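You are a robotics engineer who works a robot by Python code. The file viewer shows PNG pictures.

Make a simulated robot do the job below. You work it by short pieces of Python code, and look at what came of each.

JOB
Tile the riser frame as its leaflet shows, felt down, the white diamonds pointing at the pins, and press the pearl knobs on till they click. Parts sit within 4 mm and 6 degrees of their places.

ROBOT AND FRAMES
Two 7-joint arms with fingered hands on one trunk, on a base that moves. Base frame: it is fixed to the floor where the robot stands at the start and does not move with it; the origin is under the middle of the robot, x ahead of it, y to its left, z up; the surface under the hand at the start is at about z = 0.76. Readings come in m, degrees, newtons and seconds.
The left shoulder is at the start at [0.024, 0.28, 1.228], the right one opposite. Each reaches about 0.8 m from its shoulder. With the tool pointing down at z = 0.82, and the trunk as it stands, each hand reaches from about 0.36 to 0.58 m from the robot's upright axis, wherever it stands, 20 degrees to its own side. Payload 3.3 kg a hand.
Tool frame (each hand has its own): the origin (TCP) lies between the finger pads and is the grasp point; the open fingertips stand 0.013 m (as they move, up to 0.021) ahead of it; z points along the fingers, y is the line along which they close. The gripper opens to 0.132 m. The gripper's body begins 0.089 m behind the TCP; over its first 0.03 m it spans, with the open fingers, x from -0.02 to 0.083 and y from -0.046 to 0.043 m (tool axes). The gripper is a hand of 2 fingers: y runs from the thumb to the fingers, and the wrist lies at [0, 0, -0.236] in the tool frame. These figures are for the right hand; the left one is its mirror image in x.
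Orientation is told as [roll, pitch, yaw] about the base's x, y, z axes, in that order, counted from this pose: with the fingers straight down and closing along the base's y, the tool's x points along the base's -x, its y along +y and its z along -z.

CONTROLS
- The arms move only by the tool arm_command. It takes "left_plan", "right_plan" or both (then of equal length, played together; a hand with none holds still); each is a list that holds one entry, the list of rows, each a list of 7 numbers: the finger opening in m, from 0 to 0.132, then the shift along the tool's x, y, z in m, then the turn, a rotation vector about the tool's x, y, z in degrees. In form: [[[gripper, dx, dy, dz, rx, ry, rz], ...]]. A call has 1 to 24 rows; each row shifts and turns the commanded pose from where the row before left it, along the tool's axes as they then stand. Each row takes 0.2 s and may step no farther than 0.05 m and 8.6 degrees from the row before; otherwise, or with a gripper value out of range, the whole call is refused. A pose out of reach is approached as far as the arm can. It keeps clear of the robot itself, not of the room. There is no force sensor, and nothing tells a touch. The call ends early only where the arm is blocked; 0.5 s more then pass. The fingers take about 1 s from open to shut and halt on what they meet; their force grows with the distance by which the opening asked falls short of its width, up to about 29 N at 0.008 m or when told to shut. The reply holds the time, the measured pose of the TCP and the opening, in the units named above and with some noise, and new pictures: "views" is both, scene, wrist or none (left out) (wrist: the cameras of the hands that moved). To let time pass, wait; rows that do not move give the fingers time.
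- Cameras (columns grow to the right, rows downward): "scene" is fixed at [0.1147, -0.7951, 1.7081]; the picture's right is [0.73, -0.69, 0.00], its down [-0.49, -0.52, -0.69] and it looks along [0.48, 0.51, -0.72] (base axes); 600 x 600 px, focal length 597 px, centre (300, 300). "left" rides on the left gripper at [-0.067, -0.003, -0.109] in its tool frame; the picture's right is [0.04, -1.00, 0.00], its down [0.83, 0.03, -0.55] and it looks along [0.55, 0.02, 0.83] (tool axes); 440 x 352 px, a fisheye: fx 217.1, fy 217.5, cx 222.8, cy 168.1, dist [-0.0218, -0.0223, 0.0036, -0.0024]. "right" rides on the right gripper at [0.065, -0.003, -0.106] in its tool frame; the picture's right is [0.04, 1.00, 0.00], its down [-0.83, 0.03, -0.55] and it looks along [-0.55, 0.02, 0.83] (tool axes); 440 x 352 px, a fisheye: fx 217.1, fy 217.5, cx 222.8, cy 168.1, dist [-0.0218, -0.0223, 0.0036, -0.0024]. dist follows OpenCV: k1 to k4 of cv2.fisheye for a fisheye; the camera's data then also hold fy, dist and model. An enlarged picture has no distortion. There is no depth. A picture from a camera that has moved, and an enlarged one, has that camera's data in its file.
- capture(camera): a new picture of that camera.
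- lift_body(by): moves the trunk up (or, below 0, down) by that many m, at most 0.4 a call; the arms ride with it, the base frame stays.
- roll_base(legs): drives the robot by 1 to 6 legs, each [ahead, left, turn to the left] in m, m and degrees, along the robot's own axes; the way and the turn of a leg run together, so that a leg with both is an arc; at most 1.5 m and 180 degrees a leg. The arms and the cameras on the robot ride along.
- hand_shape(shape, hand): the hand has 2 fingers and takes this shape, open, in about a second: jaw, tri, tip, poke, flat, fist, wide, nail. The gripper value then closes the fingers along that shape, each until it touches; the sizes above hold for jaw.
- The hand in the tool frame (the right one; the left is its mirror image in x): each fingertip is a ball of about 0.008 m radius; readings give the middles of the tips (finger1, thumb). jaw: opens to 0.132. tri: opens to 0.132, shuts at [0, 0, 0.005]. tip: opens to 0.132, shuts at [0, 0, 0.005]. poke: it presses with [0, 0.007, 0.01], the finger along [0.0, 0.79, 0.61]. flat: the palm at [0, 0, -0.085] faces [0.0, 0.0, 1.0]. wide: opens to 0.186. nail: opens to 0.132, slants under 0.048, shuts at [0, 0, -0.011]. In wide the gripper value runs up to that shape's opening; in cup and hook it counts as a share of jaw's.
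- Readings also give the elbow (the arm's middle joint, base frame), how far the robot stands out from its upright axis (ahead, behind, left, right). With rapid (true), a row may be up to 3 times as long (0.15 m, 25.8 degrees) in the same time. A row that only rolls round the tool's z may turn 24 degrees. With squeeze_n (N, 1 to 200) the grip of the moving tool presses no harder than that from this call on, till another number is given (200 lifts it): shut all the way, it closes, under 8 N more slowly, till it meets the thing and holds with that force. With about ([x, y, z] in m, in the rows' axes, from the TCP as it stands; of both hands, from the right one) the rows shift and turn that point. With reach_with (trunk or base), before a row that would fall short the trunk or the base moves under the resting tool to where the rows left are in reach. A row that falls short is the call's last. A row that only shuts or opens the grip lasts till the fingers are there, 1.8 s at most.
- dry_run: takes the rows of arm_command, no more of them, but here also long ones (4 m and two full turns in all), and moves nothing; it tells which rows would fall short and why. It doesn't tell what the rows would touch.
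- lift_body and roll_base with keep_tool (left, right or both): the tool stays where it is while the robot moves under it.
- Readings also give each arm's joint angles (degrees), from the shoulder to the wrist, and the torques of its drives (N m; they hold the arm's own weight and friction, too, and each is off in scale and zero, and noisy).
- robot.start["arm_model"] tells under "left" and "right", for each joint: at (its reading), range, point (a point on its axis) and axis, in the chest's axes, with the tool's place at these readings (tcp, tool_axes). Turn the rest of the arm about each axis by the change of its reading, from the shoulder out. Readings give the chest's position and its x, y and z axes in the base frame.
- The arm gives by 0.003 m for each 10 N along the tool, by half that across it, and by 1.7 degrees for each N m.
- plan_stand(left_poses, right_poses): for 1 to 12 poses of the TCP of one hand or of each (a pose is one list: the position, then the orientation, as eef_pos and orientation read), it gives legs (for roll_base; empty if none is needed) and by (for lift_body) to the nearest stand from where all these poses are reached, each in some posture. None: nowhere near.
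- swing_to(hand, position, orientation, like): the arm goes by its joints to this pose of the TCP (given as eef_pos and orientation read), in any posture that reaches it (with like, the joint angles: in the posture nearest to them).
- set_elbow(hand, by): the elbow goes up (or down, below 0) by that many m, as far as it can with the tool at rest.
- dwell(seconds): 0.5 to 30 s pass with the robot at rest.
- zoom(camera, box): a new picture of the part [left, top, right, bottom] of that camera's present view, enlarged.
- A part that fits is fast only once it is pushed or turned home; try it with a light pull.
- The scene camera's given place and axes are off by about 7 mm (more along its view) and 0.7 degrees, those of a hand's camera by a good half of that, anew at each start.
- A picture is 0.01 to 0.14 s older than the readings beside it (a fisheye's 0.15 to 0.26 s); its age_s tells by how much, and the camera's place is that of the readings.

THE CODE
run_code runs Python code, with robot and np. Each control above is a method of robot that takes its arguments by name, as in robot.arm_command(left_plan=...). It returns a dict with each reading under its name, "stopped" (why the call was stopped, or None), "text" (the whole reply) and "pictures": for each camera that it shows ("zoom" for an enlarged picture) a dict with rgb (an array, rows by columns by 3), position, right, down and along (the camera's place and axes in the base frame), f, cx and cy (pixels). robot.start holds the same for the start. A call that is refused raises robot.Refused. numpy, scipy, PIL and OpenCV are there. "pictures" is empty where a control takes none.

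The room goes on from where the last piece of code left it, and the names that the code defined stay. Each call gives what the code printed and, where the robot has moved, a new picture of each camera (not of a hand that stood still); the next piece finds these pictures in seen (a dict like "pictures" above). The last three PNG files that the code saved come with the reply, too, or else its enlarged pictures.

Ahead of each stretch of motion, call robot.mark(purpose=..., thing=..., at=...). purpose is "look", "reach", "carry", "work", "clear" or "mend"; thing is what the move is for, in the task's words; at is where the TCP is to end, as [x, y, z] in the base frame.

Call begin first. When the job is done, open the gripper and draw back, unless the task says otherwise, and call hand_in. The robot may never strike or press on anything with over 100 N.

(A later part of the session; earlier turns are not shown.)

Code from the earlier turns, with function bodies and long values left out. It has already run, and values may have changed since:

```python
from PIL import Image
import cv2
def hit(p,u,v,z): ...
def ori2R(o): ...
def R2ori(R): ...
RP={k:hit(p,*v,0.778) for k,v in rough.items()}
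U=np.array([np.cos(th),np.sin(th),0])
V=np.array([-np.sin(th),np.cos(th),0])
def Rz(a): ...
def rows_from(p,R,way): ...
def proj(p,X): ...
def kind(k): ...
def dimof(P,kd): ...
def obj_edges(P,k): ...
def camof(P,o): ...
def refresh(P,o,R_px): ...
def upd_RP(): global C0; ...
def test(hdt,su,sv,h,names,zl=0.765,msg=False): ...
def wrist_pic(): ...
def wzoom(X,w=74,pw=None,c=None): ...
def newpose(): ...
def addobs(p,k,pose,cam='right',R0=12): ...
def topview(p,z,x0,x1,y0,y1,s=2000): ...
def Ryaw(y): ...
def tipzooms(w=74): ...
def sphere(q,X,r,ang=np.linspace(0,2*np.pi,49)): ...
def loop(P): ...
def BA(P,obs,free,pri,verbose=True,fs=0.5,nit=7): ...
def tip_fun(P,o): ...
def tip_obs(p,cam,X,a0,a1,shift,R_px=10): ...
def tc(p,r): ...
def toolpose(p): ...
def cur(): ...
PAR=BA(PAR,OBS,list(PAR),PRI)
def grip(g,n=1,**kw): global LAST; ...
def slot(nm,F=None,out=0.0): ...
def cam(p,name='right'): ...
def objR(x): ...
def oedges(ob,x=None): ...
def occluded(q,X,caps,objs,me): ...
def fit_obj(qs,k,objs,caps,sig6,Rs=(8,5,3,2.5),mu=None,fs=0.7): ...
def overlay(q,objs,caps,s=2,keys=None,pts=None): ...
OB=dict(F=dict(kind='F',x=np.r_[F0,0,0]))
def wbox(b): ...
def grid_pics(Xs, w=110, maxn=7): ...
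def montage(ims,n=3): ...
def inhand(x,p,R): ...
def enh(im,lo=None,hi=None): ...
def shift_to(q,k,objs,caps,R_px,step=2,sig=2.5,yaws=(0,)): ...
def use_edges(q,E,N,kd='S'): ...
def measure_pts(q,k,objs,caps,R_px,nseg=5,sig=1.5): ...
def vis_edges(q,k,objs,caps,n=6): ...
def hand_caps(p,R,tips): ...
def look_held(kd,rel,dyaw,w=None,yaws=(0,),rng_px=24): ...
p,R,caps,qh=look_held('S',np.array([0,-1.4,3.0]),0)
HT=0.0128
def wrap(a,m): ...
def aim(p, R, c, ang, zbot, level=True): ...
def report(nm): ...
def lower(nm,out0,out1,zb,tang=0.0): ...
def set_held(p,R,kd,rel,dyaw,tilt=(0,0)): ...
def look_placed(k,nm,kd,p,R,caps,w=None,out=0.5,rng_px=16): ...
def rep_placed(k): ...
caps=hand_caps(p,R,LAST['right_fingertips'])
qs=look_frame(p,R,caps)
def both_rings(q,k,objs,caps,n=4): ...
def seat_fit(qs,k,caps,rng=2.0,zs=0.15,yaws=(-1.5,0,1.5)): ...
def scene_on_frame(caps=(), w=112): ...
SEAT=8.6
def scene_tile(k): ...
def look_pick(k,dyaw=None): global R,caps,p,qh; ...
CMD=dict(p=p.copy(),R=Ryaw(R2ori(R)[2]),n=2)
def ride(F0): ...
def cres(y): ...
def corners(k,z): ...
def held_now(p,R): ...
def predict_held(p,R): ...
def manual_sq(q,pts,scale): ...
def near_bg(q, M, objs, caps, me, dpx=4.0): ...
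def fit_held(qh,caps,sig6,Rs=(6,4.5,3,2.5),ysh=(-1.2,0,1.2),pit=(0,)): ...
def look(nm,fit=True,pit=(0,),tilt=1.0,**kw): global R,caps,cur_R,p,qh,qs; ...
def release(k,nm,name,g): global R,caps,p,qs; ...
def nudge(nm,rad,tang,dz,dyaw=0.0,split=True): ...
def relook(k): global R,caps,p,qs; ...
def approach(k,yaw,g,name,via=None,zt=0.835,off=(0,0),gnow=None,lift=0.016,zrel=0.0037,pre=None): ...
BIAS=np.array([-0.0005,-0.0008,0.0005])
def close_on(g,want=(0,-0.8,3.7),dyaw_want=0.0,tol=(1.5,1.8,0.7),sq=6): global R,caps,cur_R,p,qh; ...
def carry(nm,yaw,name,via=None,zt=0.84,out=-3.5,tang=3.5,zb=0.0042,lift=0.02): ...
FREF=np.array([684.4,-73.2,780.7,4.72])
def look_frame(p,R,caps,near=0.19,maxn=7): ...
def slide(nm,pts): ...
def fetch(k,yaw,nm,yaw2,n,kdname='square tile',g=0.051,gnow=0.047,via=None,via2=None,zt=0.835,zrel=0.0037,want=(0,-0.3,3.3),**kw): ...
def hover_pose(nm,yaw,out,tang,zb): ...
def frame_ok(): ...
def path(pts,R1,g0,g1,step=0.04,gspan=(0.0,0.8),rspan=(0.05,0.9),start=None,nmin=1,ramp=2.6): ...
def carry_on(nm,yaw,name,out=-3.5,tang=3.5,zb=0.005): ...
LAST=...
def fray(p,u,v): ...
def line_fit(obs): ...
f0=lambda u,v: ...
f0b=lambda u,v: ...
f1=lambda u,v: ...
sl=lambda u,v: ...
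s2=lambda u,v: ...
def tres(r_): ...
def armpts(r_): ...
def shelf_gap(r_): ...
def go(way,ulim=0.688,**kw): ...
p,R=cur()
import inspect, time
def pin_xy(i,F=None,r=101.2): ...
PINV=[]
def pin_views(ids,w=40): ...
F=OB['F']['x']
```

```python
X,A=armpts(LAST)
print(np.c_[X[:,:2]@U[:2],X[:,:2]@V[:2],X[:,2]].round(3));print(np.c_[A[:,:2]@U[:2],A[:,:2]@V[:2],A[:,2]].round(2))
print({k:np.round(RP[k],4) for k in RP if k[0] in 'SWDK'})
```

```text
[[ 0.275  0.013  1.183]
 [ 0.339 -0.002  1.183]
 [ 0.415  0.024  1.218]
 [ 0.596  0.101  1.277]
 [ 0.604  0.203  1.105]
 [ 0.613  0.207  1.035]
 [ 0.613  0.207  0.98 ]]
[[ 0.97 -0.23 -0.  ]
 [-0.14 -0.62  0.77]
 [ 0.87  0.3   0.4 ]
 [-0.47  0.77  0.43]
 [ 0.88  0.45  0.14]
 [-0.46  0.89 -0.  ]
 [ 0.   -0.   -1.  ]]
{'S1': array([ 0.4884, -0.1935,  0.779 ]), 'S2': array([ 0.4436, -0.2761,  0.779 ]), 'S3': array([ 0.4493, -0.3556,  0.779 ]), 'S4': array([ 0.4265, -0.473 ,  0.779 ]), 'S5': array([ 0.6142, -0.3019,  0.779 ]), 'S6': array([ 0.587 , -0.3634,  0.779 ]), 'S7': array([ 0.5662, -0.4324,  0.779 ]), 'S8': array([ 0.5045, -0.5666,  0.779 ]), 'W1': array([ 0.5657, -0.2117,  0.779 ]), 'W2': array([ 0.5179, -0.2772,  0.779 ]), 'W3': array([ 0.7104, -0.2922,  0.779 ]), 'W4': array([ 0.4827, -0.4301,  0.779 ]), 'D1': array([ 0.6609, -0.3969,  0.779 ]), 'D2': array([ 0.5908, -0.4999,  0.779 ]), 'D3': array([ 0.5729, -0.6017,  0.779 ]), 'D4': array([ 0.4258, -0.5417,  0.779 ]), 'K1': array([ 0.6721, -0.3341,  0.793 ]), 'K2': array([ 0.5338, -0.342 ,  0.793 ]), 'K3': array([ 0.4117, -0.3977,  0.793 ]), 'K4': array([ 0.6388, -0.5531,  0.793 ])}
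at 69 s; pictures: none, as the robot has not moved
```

```python
B5=np.array([0,0,5.0])
def lev(R): return Ryaw(R2ori(R)[2])
def to_lev(R,rel): return lev(R).T@(R@(np.array(rel,float)-B5))+B5
def from_lev(R,rl): return R.T@(lev(R)@(np.array(rl,float)-B5))+B5
def wrist_u(way): return np.array([(w[1]-0.236*w[2][:,2])@U for w in way])

def approach(k,yaw,g,name,via=None,zt=0.835,off=(0,0),gnow=None,lift=0.016,zrel=0.0037,pre=None,tilt=0.0,test=False,rspan=(0,0.97)):
    p,R=CMD['p'],CMD['R'];R1=ori2R([0,tilt,yaw]);L1=Ryaw(yaw)
    T=np.r_[RP[k][:2],RP[k][2]+zrel]-L1@[off[0]/1000,off[1]/1000-0.0008,0]+BIAS+(L1-R1)@B5/1000
    gnow=g if gnow is None else gnow
    s0=p+[0,0,lift]+(0 if pre is None else pre);d=T-p;d[2]=0;u=d/np.linalg.norm(d)
    mid=[np.r_[(s0+u*0.035)[:2],max(zt-0.008,s0[2]+0.008)]]+([np.r_[via,zt]] if via is not None else [np.r_[(p+d/2)[:2],zt]])+[np.r_[(T-u*0.03)[:2],max(zt-0.012,T[2]+0.03)]]
    way=[(gnow,p+(s0-p)*0.4,R),(gnow,s0,R)]+path(mid+[T+[0,0,0.018]],R1,gnow,g,start=(s0,R),step=0.047,gspan=(0.05,0.5),rspan=rspan)
    way+=[(g,T+[0,0,0.009],R1),(g,T+[0,0,0.002],R1),(g,T,R1),(g,T,R1),(g,T,R1)]
    if test: print(len(way),wrist_u(way).round(3),robot.dry_run(right_plan=[rows_from(p,R,way[:24])])['text']);return way
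    if len(way)>24: print('too long',len(way));return False
    robot.mark(purpose='reach',thing=name,at=[float(v) for v in T])
    return go(way,far=True)

def look_held(kd,rel,dyaw,w=None,yaws=(0,),rng_px=24):
    # rel: in the levelled tool frame
    p,R=cur();caps=hand_caps(p,R,LAST['right_fingertips'])
    OB['H']=dict(kind=kd,x=np.r_[p*1000+R@from_lev(R,rel),R2ori(R)[2]+dyaw,0,0])
    qh=cam(wzoom(OB['H']['x'][:3]/1000-[0,0,0.003],w or (90 if kd=='S' else 130)))
    sh=shift_to(qh,'H',OB,caps,rng_px,yaws=yaws);fit_obj([qh],'H',OB,caps,[3,3,1.5,3,0.5,0.5],Rs=(9,7,5,3.5,3))
    h=OB['H'];h['rel']=to_lev(R,R.T@(h['x'][:3]-p*1000));h['dyaw']=h['x'][3]-R2ori(R)[2]
    print('held',h['x'].round(2),'sd',h['sd'].round(2),h['n'],round(h['med'],2),'in hand',h['rel'].round(2),round(h['dyaw'],2))
    return p,R,caps,qh

def look_pick(k):
    global p,R,caps,qh
    p,R=cur();kd=kind(k);dy=wrap(PAR[k][2]-R2ori(R)[2],90 if kd=='S' else 180)
    p,R,caps,qh=look_held(kd,to_lev(R,R.T@(RP[k]-p)*1000),dy,rng_px=30,yaws=(0,) if kd=='S' else (-2,0,2));Image.fromarray(overlay(qh,OB,caps,2)).save('a.png')

def close_on(g,want=(0,-0.3,3.3),dyaw_want=0.0,tol=(1.5,2.0,0.8),sq=6):
    global p,R,caps,qh
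    h=OB['H'];d=h['rel']-np.array(want);dy=h['dyaw']-dyaw_want;rel=h['rel'].copy();dyw=h['dyaw']
    if (np.abs(d)>tol).any() or abs(dy)>2:
        if not go([(g,p+lev(R)@d/1000,Rz(dy)@R)]): return False
        rel=np.array(want,float);dyw=dyaw_want
    grip(0.0,squeeze_n=sq);t=LAST['right_fingertips'];rel[1]=(t[0][1]+t[1][1])*500
    p,R,caps,qh=look_held(h['kind'],rel,dyw,rng_px=16,yaws=(0,) if h['kind']=='S' else (-2,0,2));OB['H']['x'][4:]=0;held_now(p,R)
    Image.fromarray(overlay(qh,OB,caps,1.6)).save('b.png');return True

def carry(nm,yaw,name,via=None,zt=0.84,out=-3.5,tang=3.5,zb=0.0042,lift=0.02,tilt=0.0,test=False,rspan=(0.03,0.95)):
    p,R=CMD['p'],CMD['R'];h=OB['H'];R1=ori2R([0,tilt,yaw]);F=FREF;c,ang=slot(nm,F,out=out);c=c+(Rz(ang)@[0,tang/1000,0])[:2]
    T=np.r_[c,F[2]/1000+zb+HT]-R1@h['T'][0]/1000
    s0=p+[0,0,lift];d=T-p;d[2]=0;u=d/np.linalg.norm(d)
    mid=[np.r_[(p+u*0.025)[:2],zt-0.012]]+([np.r_[via,zt]] if via is not None else [np.r_[(p+d/2)[:2],zt]])+[np.r_[(T-u*0.025)[:2],max(zt-0.008,T[2]+0.022)]]
    way=[(0,p+[0,0,lift*0.35],R),(0,s0,R)]+path(mid+[T+[0,0,0.015]],R1,0,0,start=(s0,R),step=0.045,rspan=rspan)
    way+=[(0,T+[0,0,0.006],R1),(0,T,R1),(0,T,R1),(0,T,R1)]
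    if test: print(len(way),wrist_u(way).round(3),robot.dry_run(right_plan=[rows_from(p,R,way[:24])])['text']);return way
    if len(way)>24: print('too long',len(way));return False
    robot.mark(purpose='carry',thing=name,at=[float(T[0]),float(T[1]),float(F[2]/1000+0.015)])
    return go(way,far=True)

def look(nm,fit=True,pit=(0,),tilt=1.0,**kw):
    global p,R,caps,qh,qs,cur_R
    h=OB['H'];p,R=cur();cur_R=R;caps=hand_caps(p,R,LAST['right_fingertips']);predict_held(p,R)
    qh=cam(wzoom(h['x'][:3]/1000-[0,0,0.003],96 if h['kind']=='S' else 135))
    F0=OB['F']['x'].copy();qs=look_frame(p,R,caps,**kw);ride(F0)
    if fit:
        sc_=fit_held(qh,caps,[1,1,0.8,1.5,tilt,tilt],pit=pit);held_now(p,R)
        h['rel']=to_lev(R,h['T'][0]);print('held',h['x'].round(2),h['n'],round(sc_,1),round(h['med'],2),'in hand',h['rel'].round(2),round(h['x'][3]-R2ori(R)[2],2))
    report(nm)
    Image.fromarray(overlay(qh,OB,caps,2.2)).save('a.png')

if scene_tile('S4'):
    if approach('S4',63.9,0.051,'square tile 5',gnow=0.047,off=(0,0.5)):
        look_pick('S4')
```

```text
scene S4 shift [ 0.31  0.19 -0.06] 38 0.2
t 74.1 stop None meas-cmd mm [ 2.4  0.2 -1.3] deg [ 0.09 -0.1  -0.18] w 0.0507 tips [[-0.0002, 0.0328, 0.0048], [0.0002, -0.034, 0.0039]] q [63.7, 144.0, -146.9, 98.5, -14.8, 14.1, -54.5]
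   torque left over [ 0.3 -0.8 -0.1  0.1 -0.  -0.2] shelf gap mm [146. 125. 164. 215.]
held [ 426.18 -472.63  778.47   63.55    0.13    0.4 ] sd [0.05 0.08 0.15 0.15 0.38 0.36] 39 0.13 in hand [0.17 2.14 3.37] -0.17
at 74 s; pictures: scene, right, a.png
```

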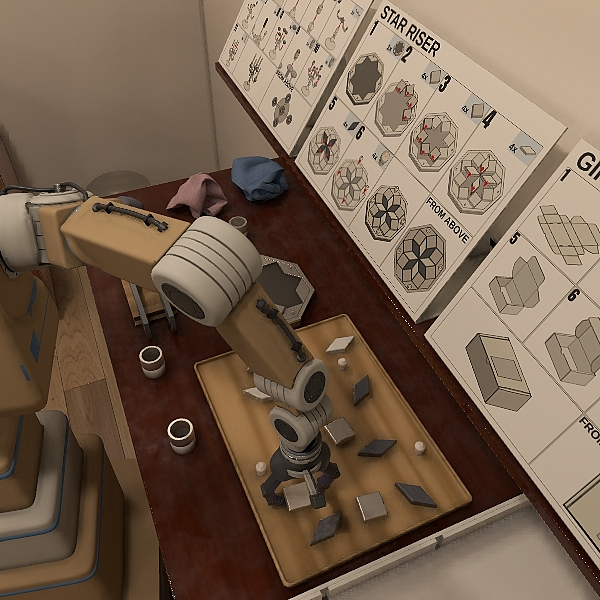

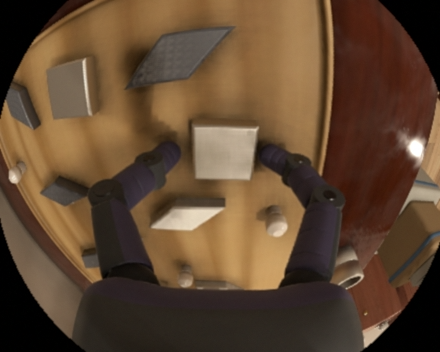

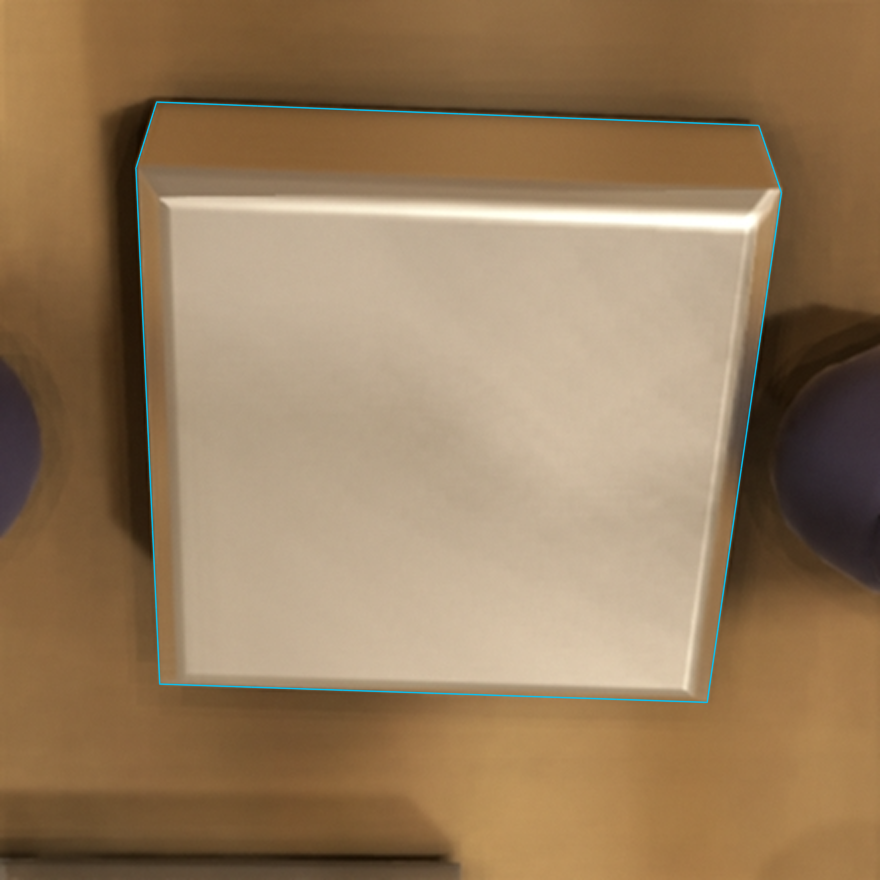

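```python
KV=[]
def knob_views(ks,w=50,save_='c.png'):
    ims=[]
    for k in ks:
        q=cam(wzoom(RP[k]-[0,0,0.012],w));KV.append((k,q));im=q['rgb'].copy()
        u=proj(q,RP[k]);cv2.circle(im,(int(round(u[0])),int(round(u[1]))),2,(0,255,0),-1);ims.append(im)
    Image.fromarray(np.hstack(ims)).save(save_)
knob_views(['K3','K2','K4'])
close_on(0.051,tol=(1.5,2.6,0.8))
print(frame_ok())
way=carry('Q1',27.2,'square tile 5 to the riser frame',out=-4.0,tang=-4.0,test=True)
```

```text
grip t 75.3 None w 0.0378 [[-0.0001, 0.0271, 0.0047], [0.0, -0.0266, 0.0042]]
held [ 428.25 -474.2   778.88   63.79    0.14    0.44] sd [0.06 0.08 0.19 0.16 0.39 0.36] 30 0.19 in hand [ 0.73 -0.32  2.78] 0.08
frame in scene moved [ 0.03  0.03  0.   -0.03]
True
21 [0.56  0.56  0.562 0.567 0.576 0.585 0.594 0.602 0.611 0.62  0.629 0.637 0.646 0.655 0.663 0.669 0.672 0.672 0.672 0.672 0.672] every row is in reach
right fingertips at the last pose, as now bent (base frame): [[0.698, 0.014, 0.797], [0.722, -0.034, 0.798]]
at 75 s; pictures: scene, right, c.png, b.png
```

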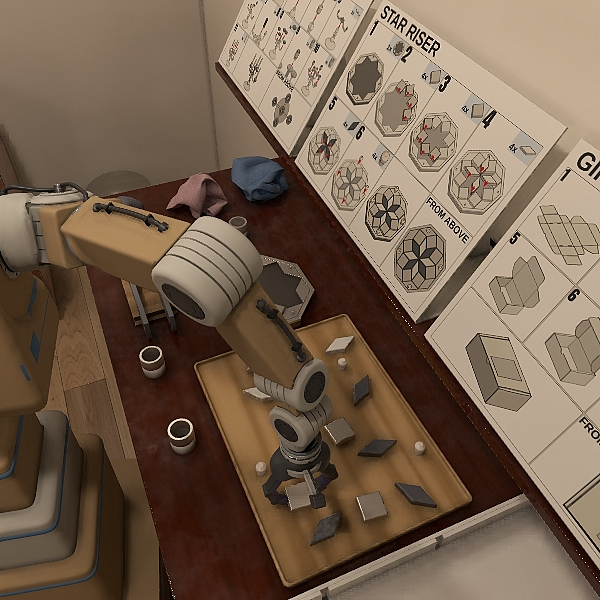

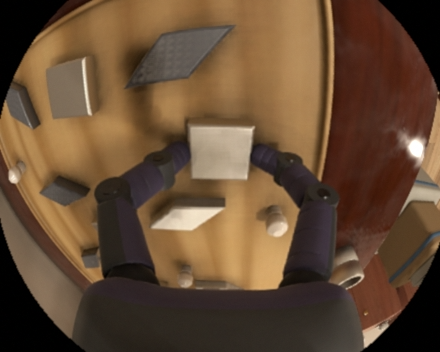

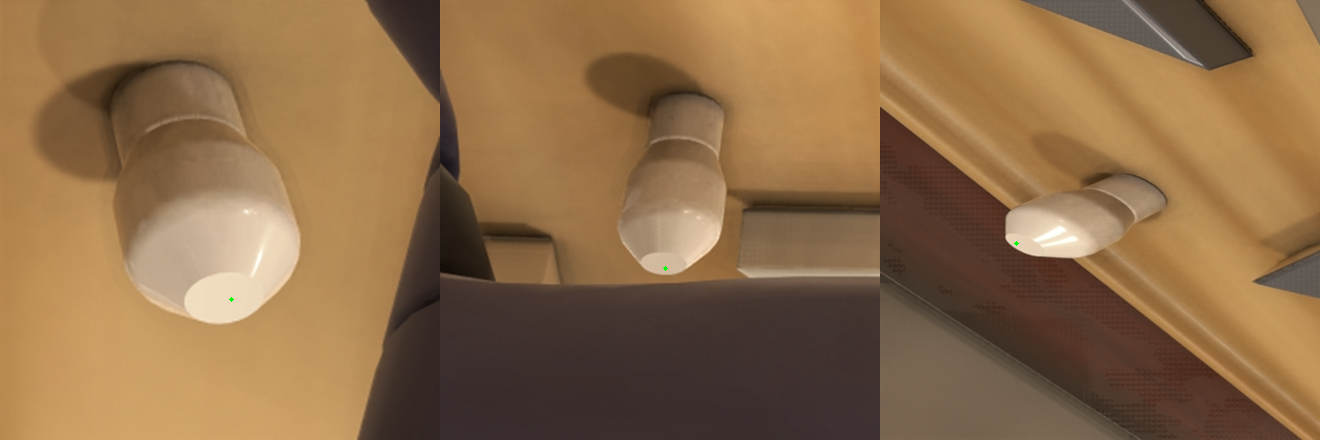

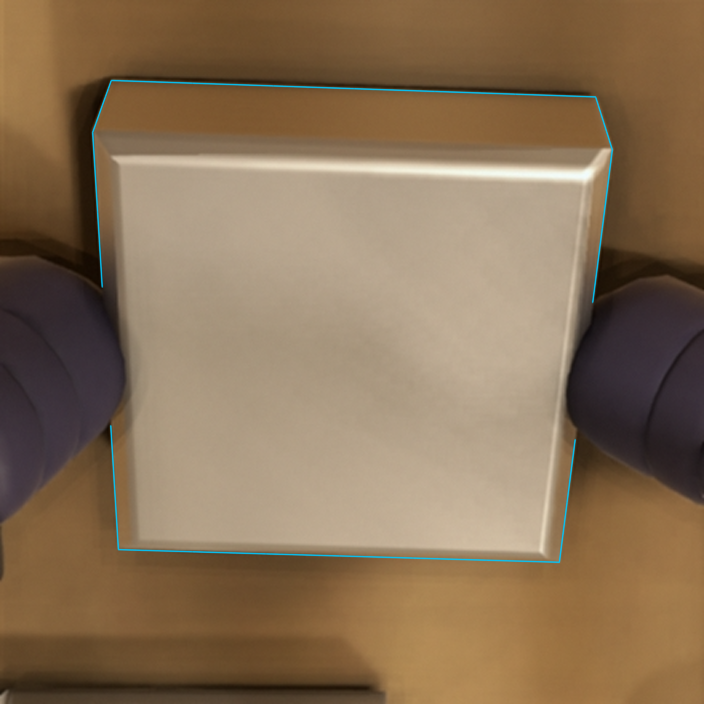

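```python
if carry('Q1',27.2,'square tile 5 to the riser frame',out=-4.0,tang=-4.0):
    look('Q1')
```

```text
t 80.5 stop None meas-cmd mm [ 0.3  1.  -1. ] deg [ 0.08 -0.23  0.05] w 0.0377 tips [[-0.0006, 0.0258, 0.0046], [0.0, -0.0266, 0.0042]] q [71.0, 74.5, -79.8, 82.4, -79.3, -4.4, 37.1]
   torque left over [ 0.4 -0.9  0.5 -0.4 -0.1 -0.1] shelf gap mm [39.  3. 25. 40.]
frame [683.63 -72.01 780.15   4.67  -0.04  -0.19] sd [0.17 0.17 0.09 0.13 0.11 0.1 ] 54 0.29 5
held [709.26  -8.96 796.44  27.28   0.18   0.86] 30 35.1 0.23 in hand [ 0.58 -0.31  3.04] 0.03
Q1 radial -3.87 tang -4.94 yaw 0.11 bottom over frame top 3.49
at 81 s; pictures: scene, right, a.png
```

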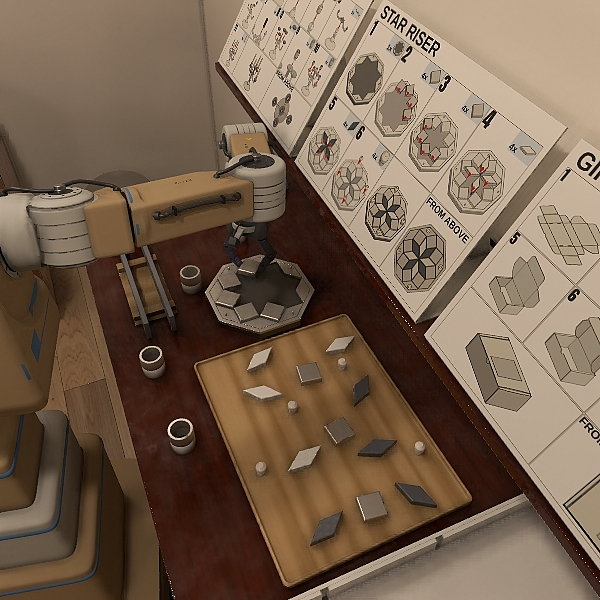

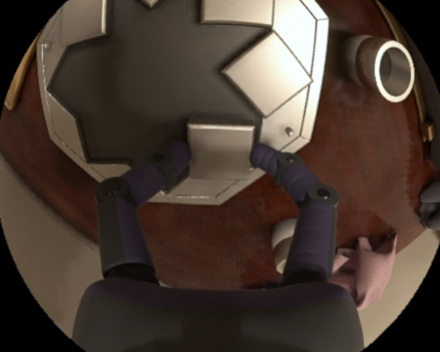

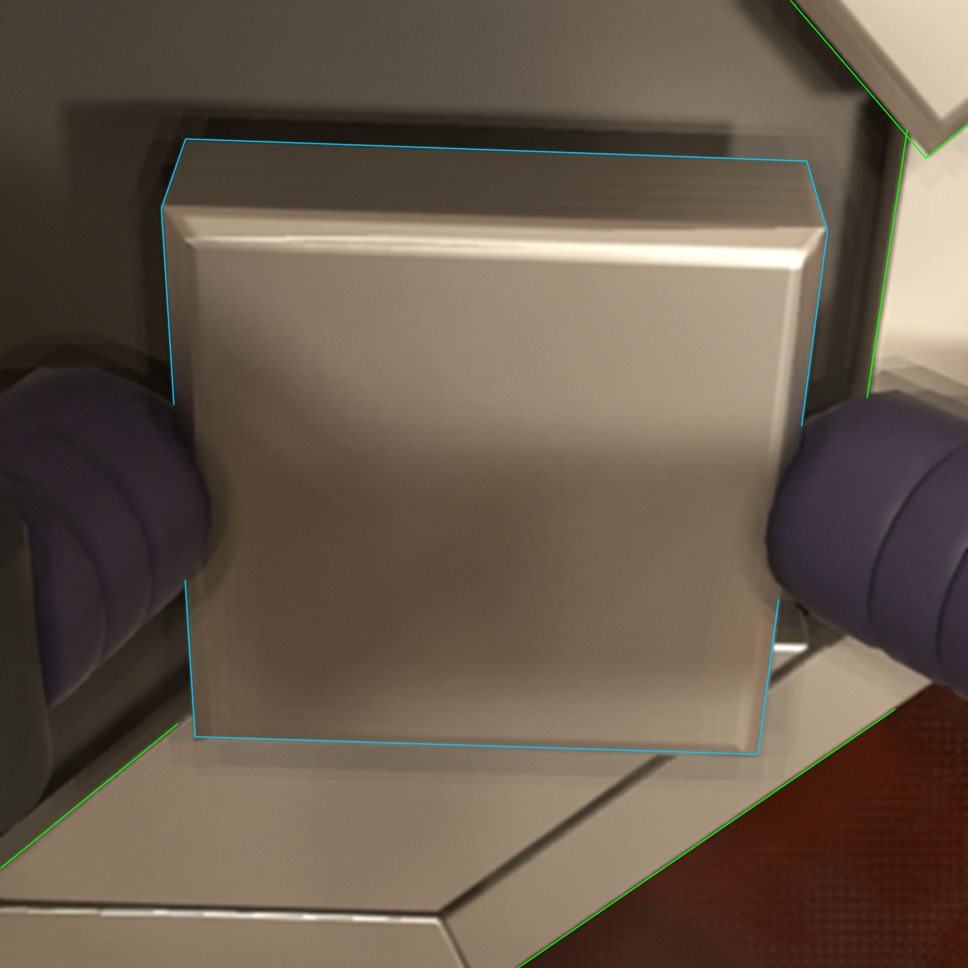

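```python
zb=15.2-3.0-12.8
robot.mark(purpose='carry',thing='square tile 5 into its notch',at=[float(p[0]-0.003),float(p[1]+0.006),float(p[2]-0.004)])
go(slide('Q1',[(-3.8,-2.9,2.0),(-2.2,-1.2,zb+0.3),(-0.3,-0.3,zb),(0.9,0,zb)]))
look('Q1')
```

```text
t 82.0 stop None meas-cmd mm [ 0.8 -0.3  1.1] deg [ 0.06 -0.25  0.09] w 0.0376 tips [[-0.0006, 0.0258, 0.0046], [0.0, -0.0266, 0.0042]] q [70.5, 73.6, -79.7, 82.8, -79.0, -4.9, 38.4]
   torque left over [ 0.8 -1.6  0.8  0.3  0.3  0.3] shelf gap mm [46.  7. 28. 40.]
frame [685.03 -72.97 781.68   4.58  -0.03  -0.14] sd [0.18 0.17 0.09 0.14 0.11 0.11] 54 0.28 5
held [707.    -3.97 793.66  27.15  -0.49   2.4 ] 32 29.8 0.59 in hand [ 0.31 -0.61  3.47] -0.04
Q1 radial 0.33 tang 0.64 yaw 0.08 bottom over frame top -0.80
at 82 s; pictures: scene, right, a.png
```

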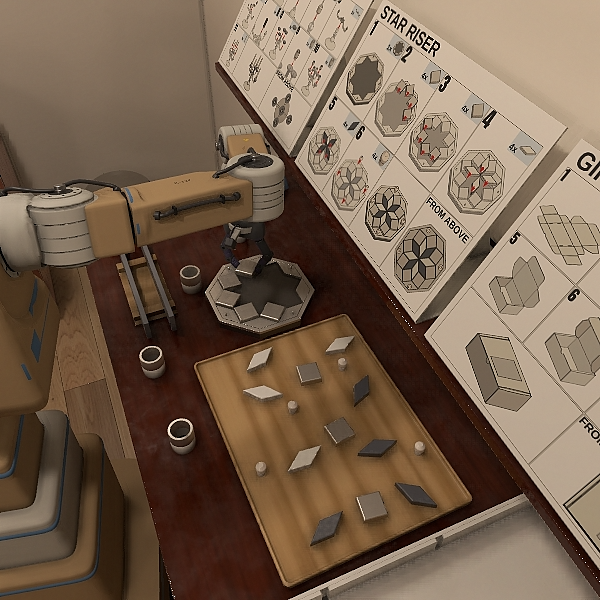

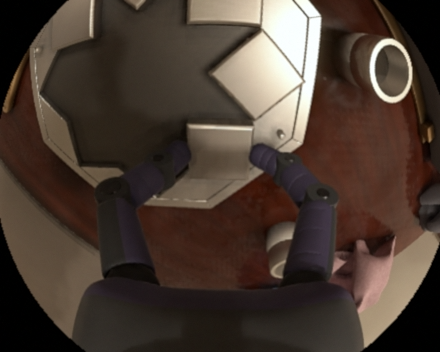

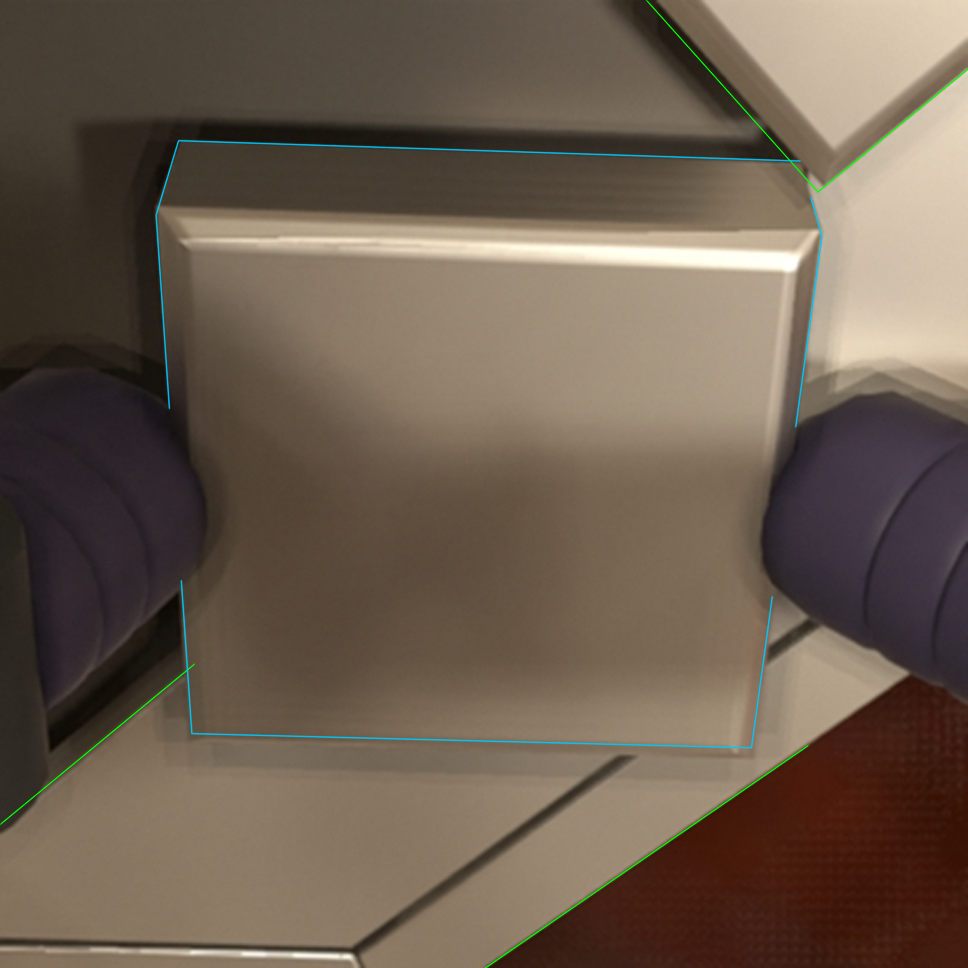

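```python
release('S4','Q1','square tile 5',0.047)
frame_ok()
def refit(ks):
    for k in ks:
        q=cam(wzoom(OB[k]['x'][:3]/1000,96 if OB[k]['kind']=='S' else 135));OB[k]['x'][2]=OB['F']['x'][2]+SEAT;seat_fit([q],k,caps);rep_placed(k)
refit(['S6','S1'])
pin_views([0,1,3])
```

```text
grip t 83.7 None w 0.0466 [[0.0002, 0.0317, 0.0039], [0.0004, -0.0321, 0.0048]]
frame [684.55 -72.98 781.86   4.63  -0.01  -0.13] sd [0.18 0.16 0.09 0.13 0.1  0.11] 55 0.22 5
S4 Q1 radial 0.49 tang 0.40 yaw -0.39 top over frame 8.68 tilt 0.0 0.0 36 0.35
frame in scene moved [0.02 0.03 0.   0.01]
S6 Q2 radial 0.61 tang 0.31 yaw 0.16 top over frame 8.83 tilt -0.0 -0.0 39 0.26
S1 Q3 radial 0.42 tang -0.44 yaw -0.19 top over frame 8.63 tilt -0.0 -0.0 16 0.08
at 84 s; pictures: scene, right, a.png, b.png
```

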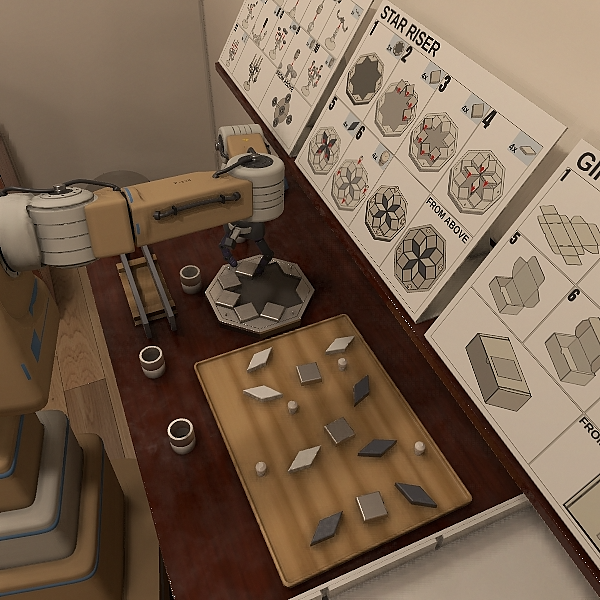

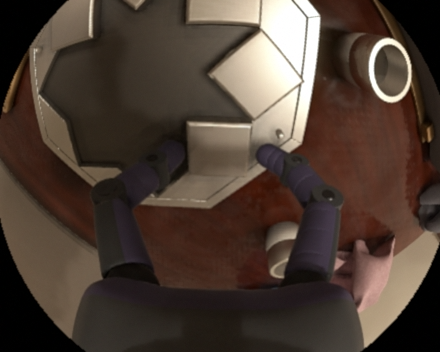

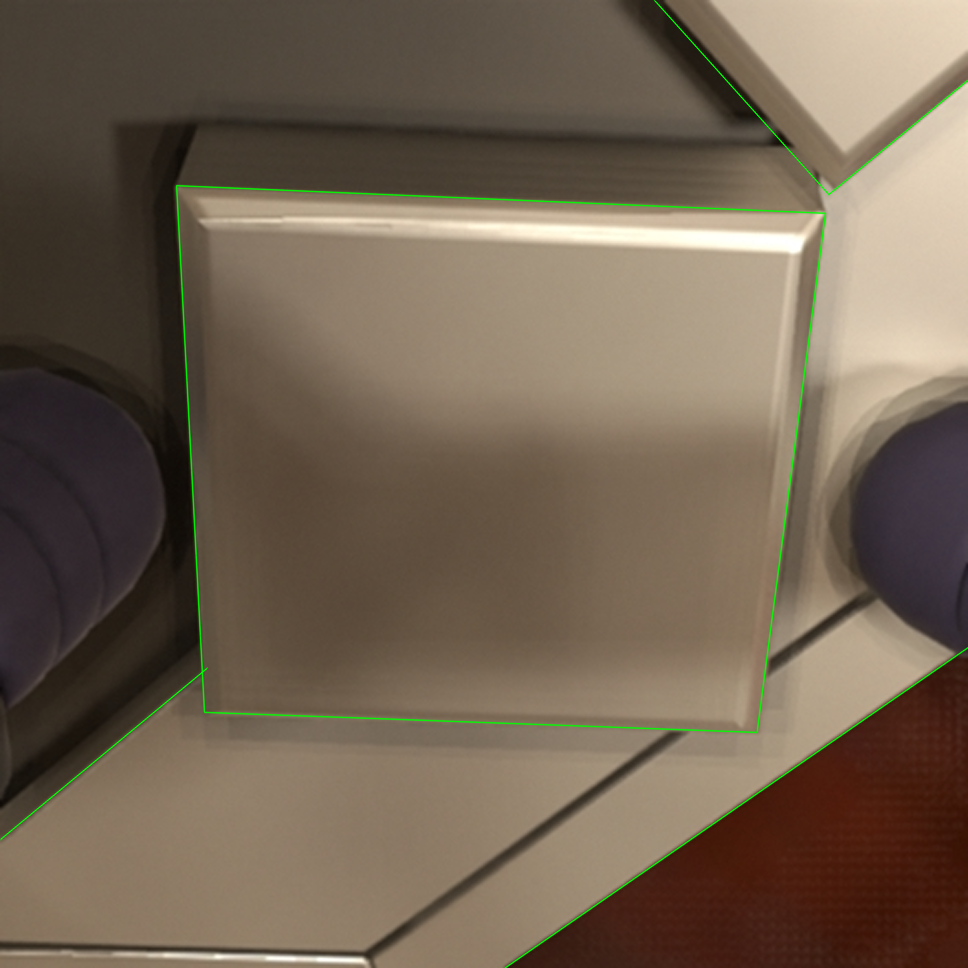

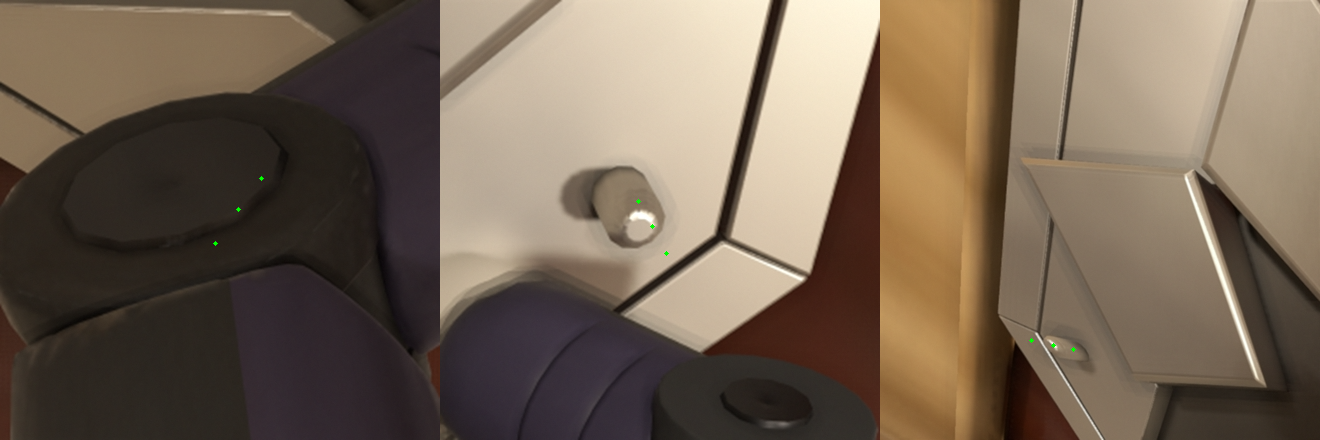

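```python
ok=scene_tile('S7')
way=approach('S7',-13.5,0.051,'square tile 6',gnow=0.047,off=(0,0.5),tilt=-13,test=True)
if ok and wrist_u(way).max()<0.672:
    if approach('S7',-13.5,0.051,'square tile 6',gnow=0.047,off=(0,0.5),tilt=-13):
        look_pick('S7')
```

```text
scene S7 shift [0.88 0.25 0.56] 36 0.42
19 [0.667 0.667 0.664 0.66  0.656 0.653 0.649 0.645 0.641 0.637 0.633 0.63  0.625 0.624 0.624 0.624 0.624 0.624 0.624] every row is in reach
right fingertips at the last pose, as now bent (base frame): [[0.573, -0.403, 0.779], [0.558, -0.465, 0.779]]
t 87.6 stop None meas-cmd mm [-1.4 -0.1  0.2] deg [-0.1   0.01  0.  ] w 0.0503 tips [[-0.0005, 0.0325, 0.0052], [-0.0001, -0.034, 0.0047]] q [69.5, 141.1, -131.2, 101.6, -21.7, 1.0, 29.3]
   torque left over [ 0.2  0.   0.3 -0.1 -0.2 -0.1] shelf gap mm [ 93.  73. 122. 196.]
held [ 564.52 -432.74  778.48  -13.26   -0.04    0.1 ] sd [0.1  0.04 0.13 0.15 0.28 0.23] 44 0.05 in hand [-0.11  0.3   4.94] 0.21
at 88 s; pictures: scene, right, a.png
```

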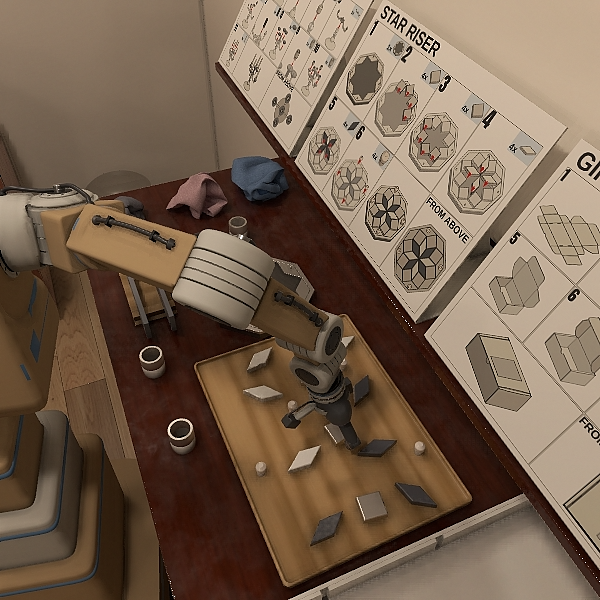

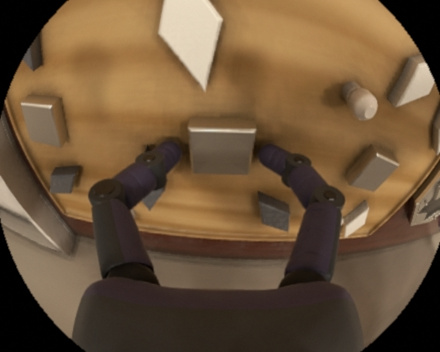

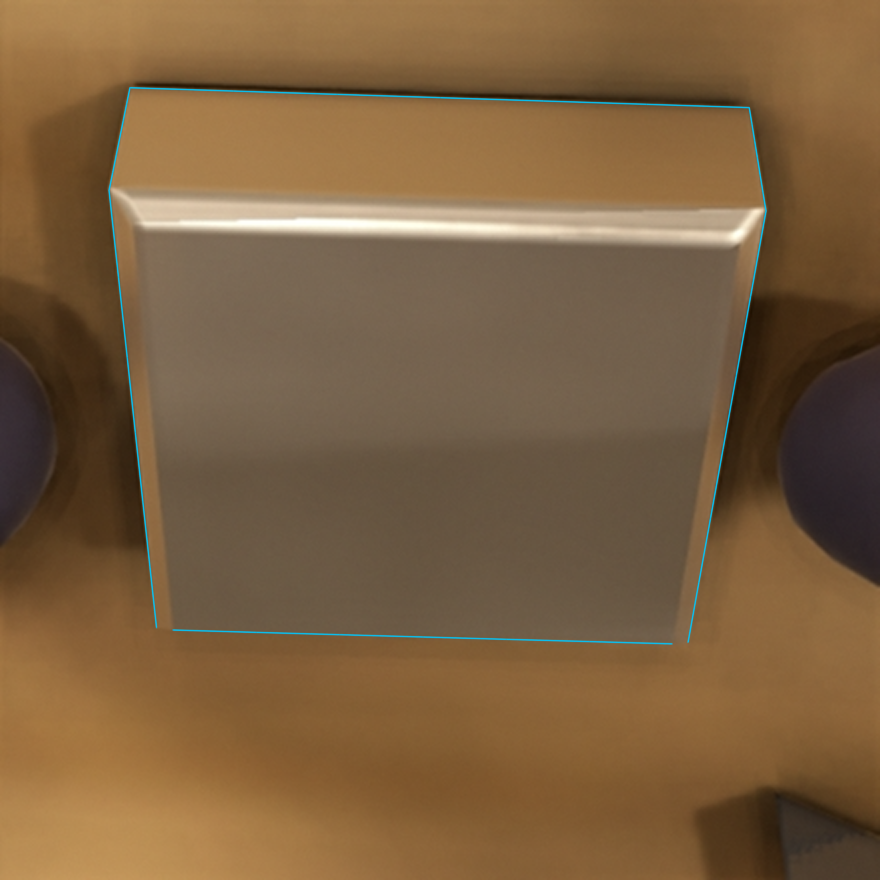

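```python
knob_views(['K2'])
close_on(0.051,want=(0,0,3.4))
print(frame_ok())
way=carry('Q0',-17.8,'square tile 6 to the riser frame',out=-4.0,tang=-4.0,tilt=-13,test=True)
```

```text
t 88.3 stop None meas-cmd mm [-0.2  0.8  0.9] deg [-0.03  0.06 -0.2 ] w 0.0503 tips [[-0.0005, 0.0325, 0.0052], [-0.0001, -0.034, 0.0047]] q [69.7, 141.1, -131.3, 101.6, -21.7, 0.8, 29.3]
   torque left over [ 0.5 -0.5 -0.  -0.3  0.  -0.2] shelf gap mm [ 94.  73. 122. 196.]
grip t 89.4 None w 0.037 [[0.0002, 0.0257, 0.0053], [-0.0002, -0.0267, 0.0051]]
held [ 564.94 -432.27  779.01  -13.25   -0.      0.2 ] sd [0.12 0.05 0.16 0.17 0.28 0.24] 33 0.04 in hand [ 0.14 -0.3   3.52] 0.22
frame in scene moved [-0.02 -0.09 -0.    0.04]
True
18 [0.623 0.623 0.624 0.627 0.631 0.635 0.639 0.644 0.648 0.652 0.656 0.661 0.664 0.665 0.665 0.665 0.665 0.665] every row is in reach
right fingertips at the last pose, as now bent (base frame): [[0.755, -0.022, 0.797], [0.739, -0.072, 0.797]]
at 89 s; pictures: scene, right, c.png, b.png
```

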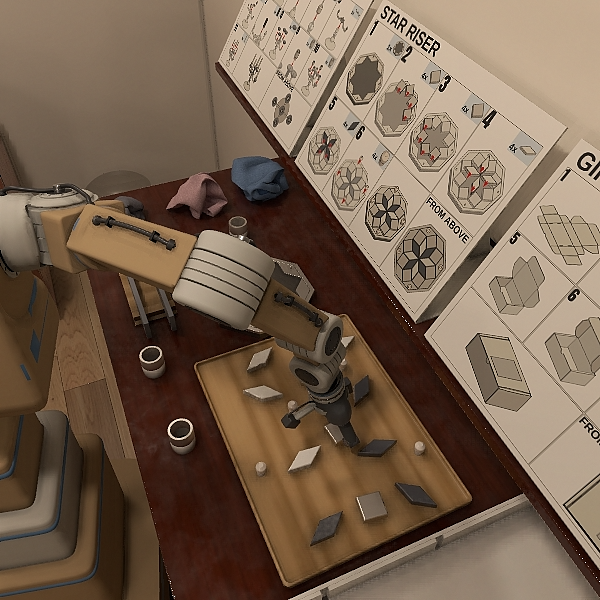

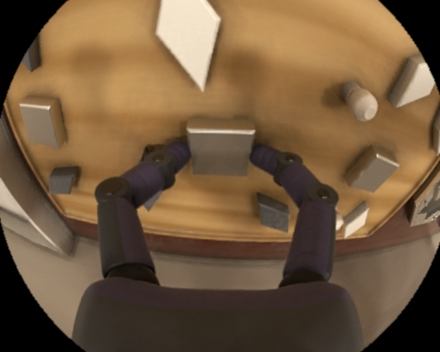

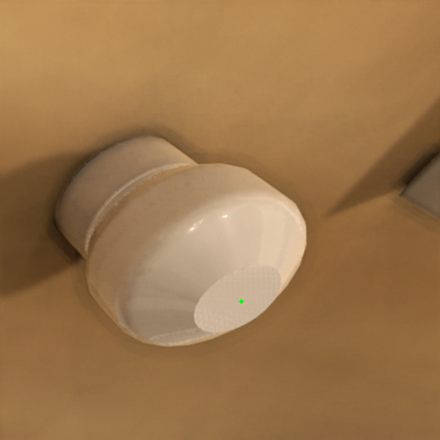

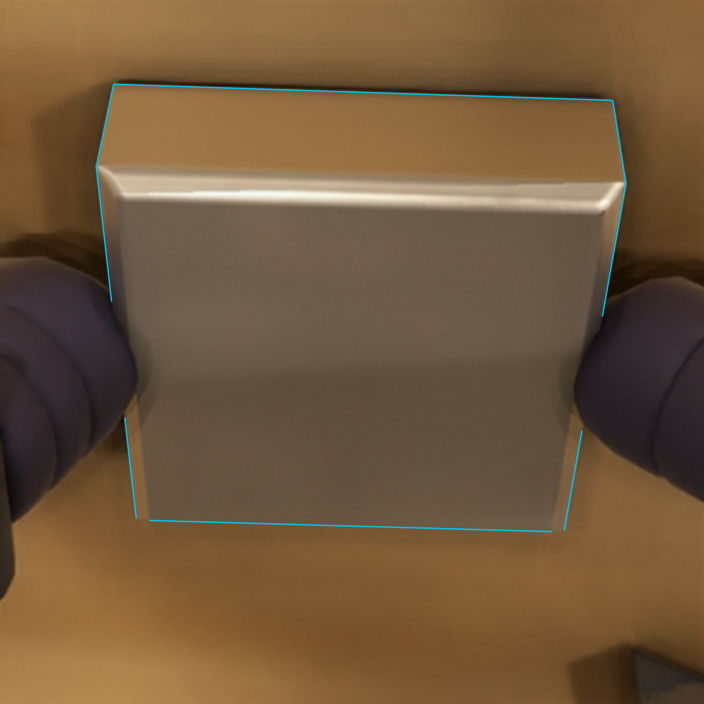

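```python
if carry('Q0',-17.9,'square tile 6 to the riser frame',out=-4.0,tang=-4.0,tilt=-13,zb=0.0046):
    look('Q0')
```

```text
t 93.1 stop None meas-cmd mm [ 0.5 -0.5  0.2] deg [-0.16  0.02  0.28] w 0.0366 tips [[0.0002, 0.0257, 0.0053], [-0.0002, -0.0267, 0.0051]] q [48.5, 77.6, -54.8, 88.2, -80.7, -21.3, 81.9]
   torque left over [-0.2  0.8  0.3  0.2  0.   0. ] shelf gap mm [45.  3. 25. 37.]
frame [684.43 -73.35 780.58   4.73  -0.03  -0.07] sd [0.29 0.19 0.16 0.17 0.13 0.11] 30 0.24 4
held [747.22 -46.46 797.99 -17.46   0.67   0.27] 29 35.0 0.08 in hand [-0.2  -0.32  3.86] 0.12
Q0 radial -3.44 tang -4.68 yaw 0.31 bottom over frame top 4.62
at 93 s; pictures: scene, right, a.png
```

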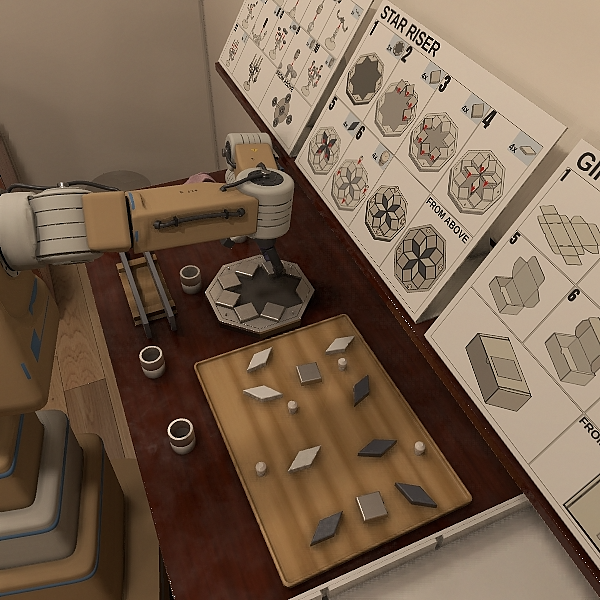

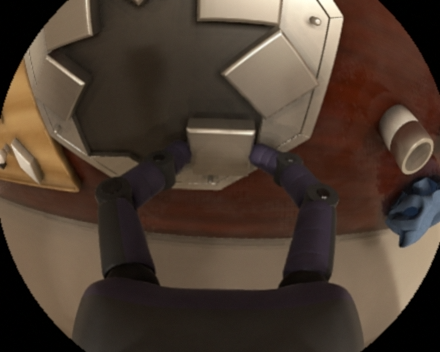

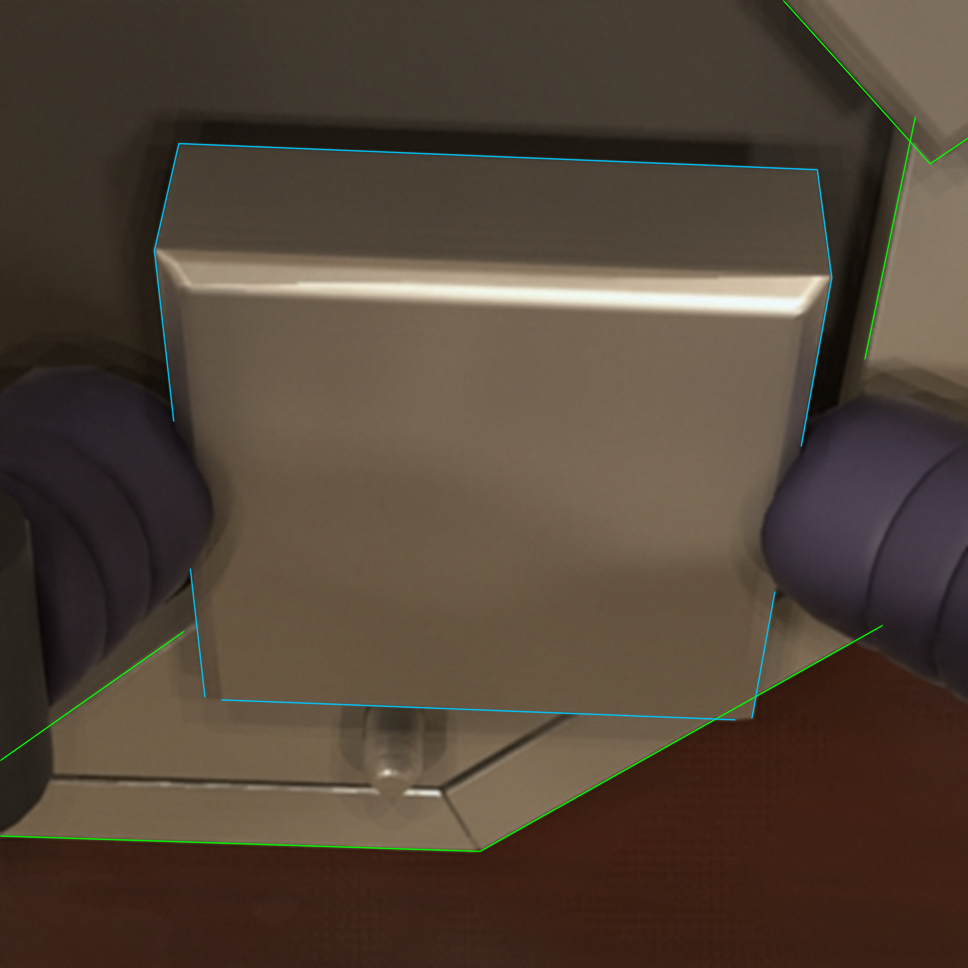

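```python
def zb_for(tilt,relz,floor=0.0,marg=0.8):
    t=np.radians(abs(tilt));return floor+9.4*np.cos(t)+6*np.sin(t)+marg+(5-relz)-12.8
zb=zb_for(13,3.7);print(zb)
robot.mark(purpose='carry',thing='square tile 6 into its notch',at=[float(p[0]+0.002),float(p[1]+0.006),float(p[2]-0.005)])
go(slide('Q0',[(-3.6,-2.9,2.2),(-2.2,-1.2,zb+0.3),(-0.3,-0.3,zb),(0.8,0,zb)]))
look('Q0')
```

```text
-0.1912150649555997
t 94.4 stop None meas-cmd mm [-2.  -0.9  0.8] deg [-0.16  0.03 -0.11] w 0.0366 tips [[0.0002, 0.0257, 0.0053], [-0.0002, -0.0267, 0.0051]] q [49.0, 75.7, -54.9, 86.1, -80.9, -22.2, 81.8]
   torque left over [-0.1  0.5  0.6  0.   0.2 -0.1] shelf gap mm [49.  2. 24. 38.]
frame [682.54 -74.14 781.35   4.56   0.02  -0.11] sd [0.31 0.21 0.18 0.19 0.14 0.12] 28 0.28 4
held [746.51 -41.08 793.73 -17.96   1.04   0.5 ] 30 37.7 0.11 in hand [-0.25 -0.42  4.  ] 0.28
Q0 radial 0.47 tang 0.58 yaw -0.03 bottom over frame top -0.42
at 94 s; pictures: scene, right, a.png
```

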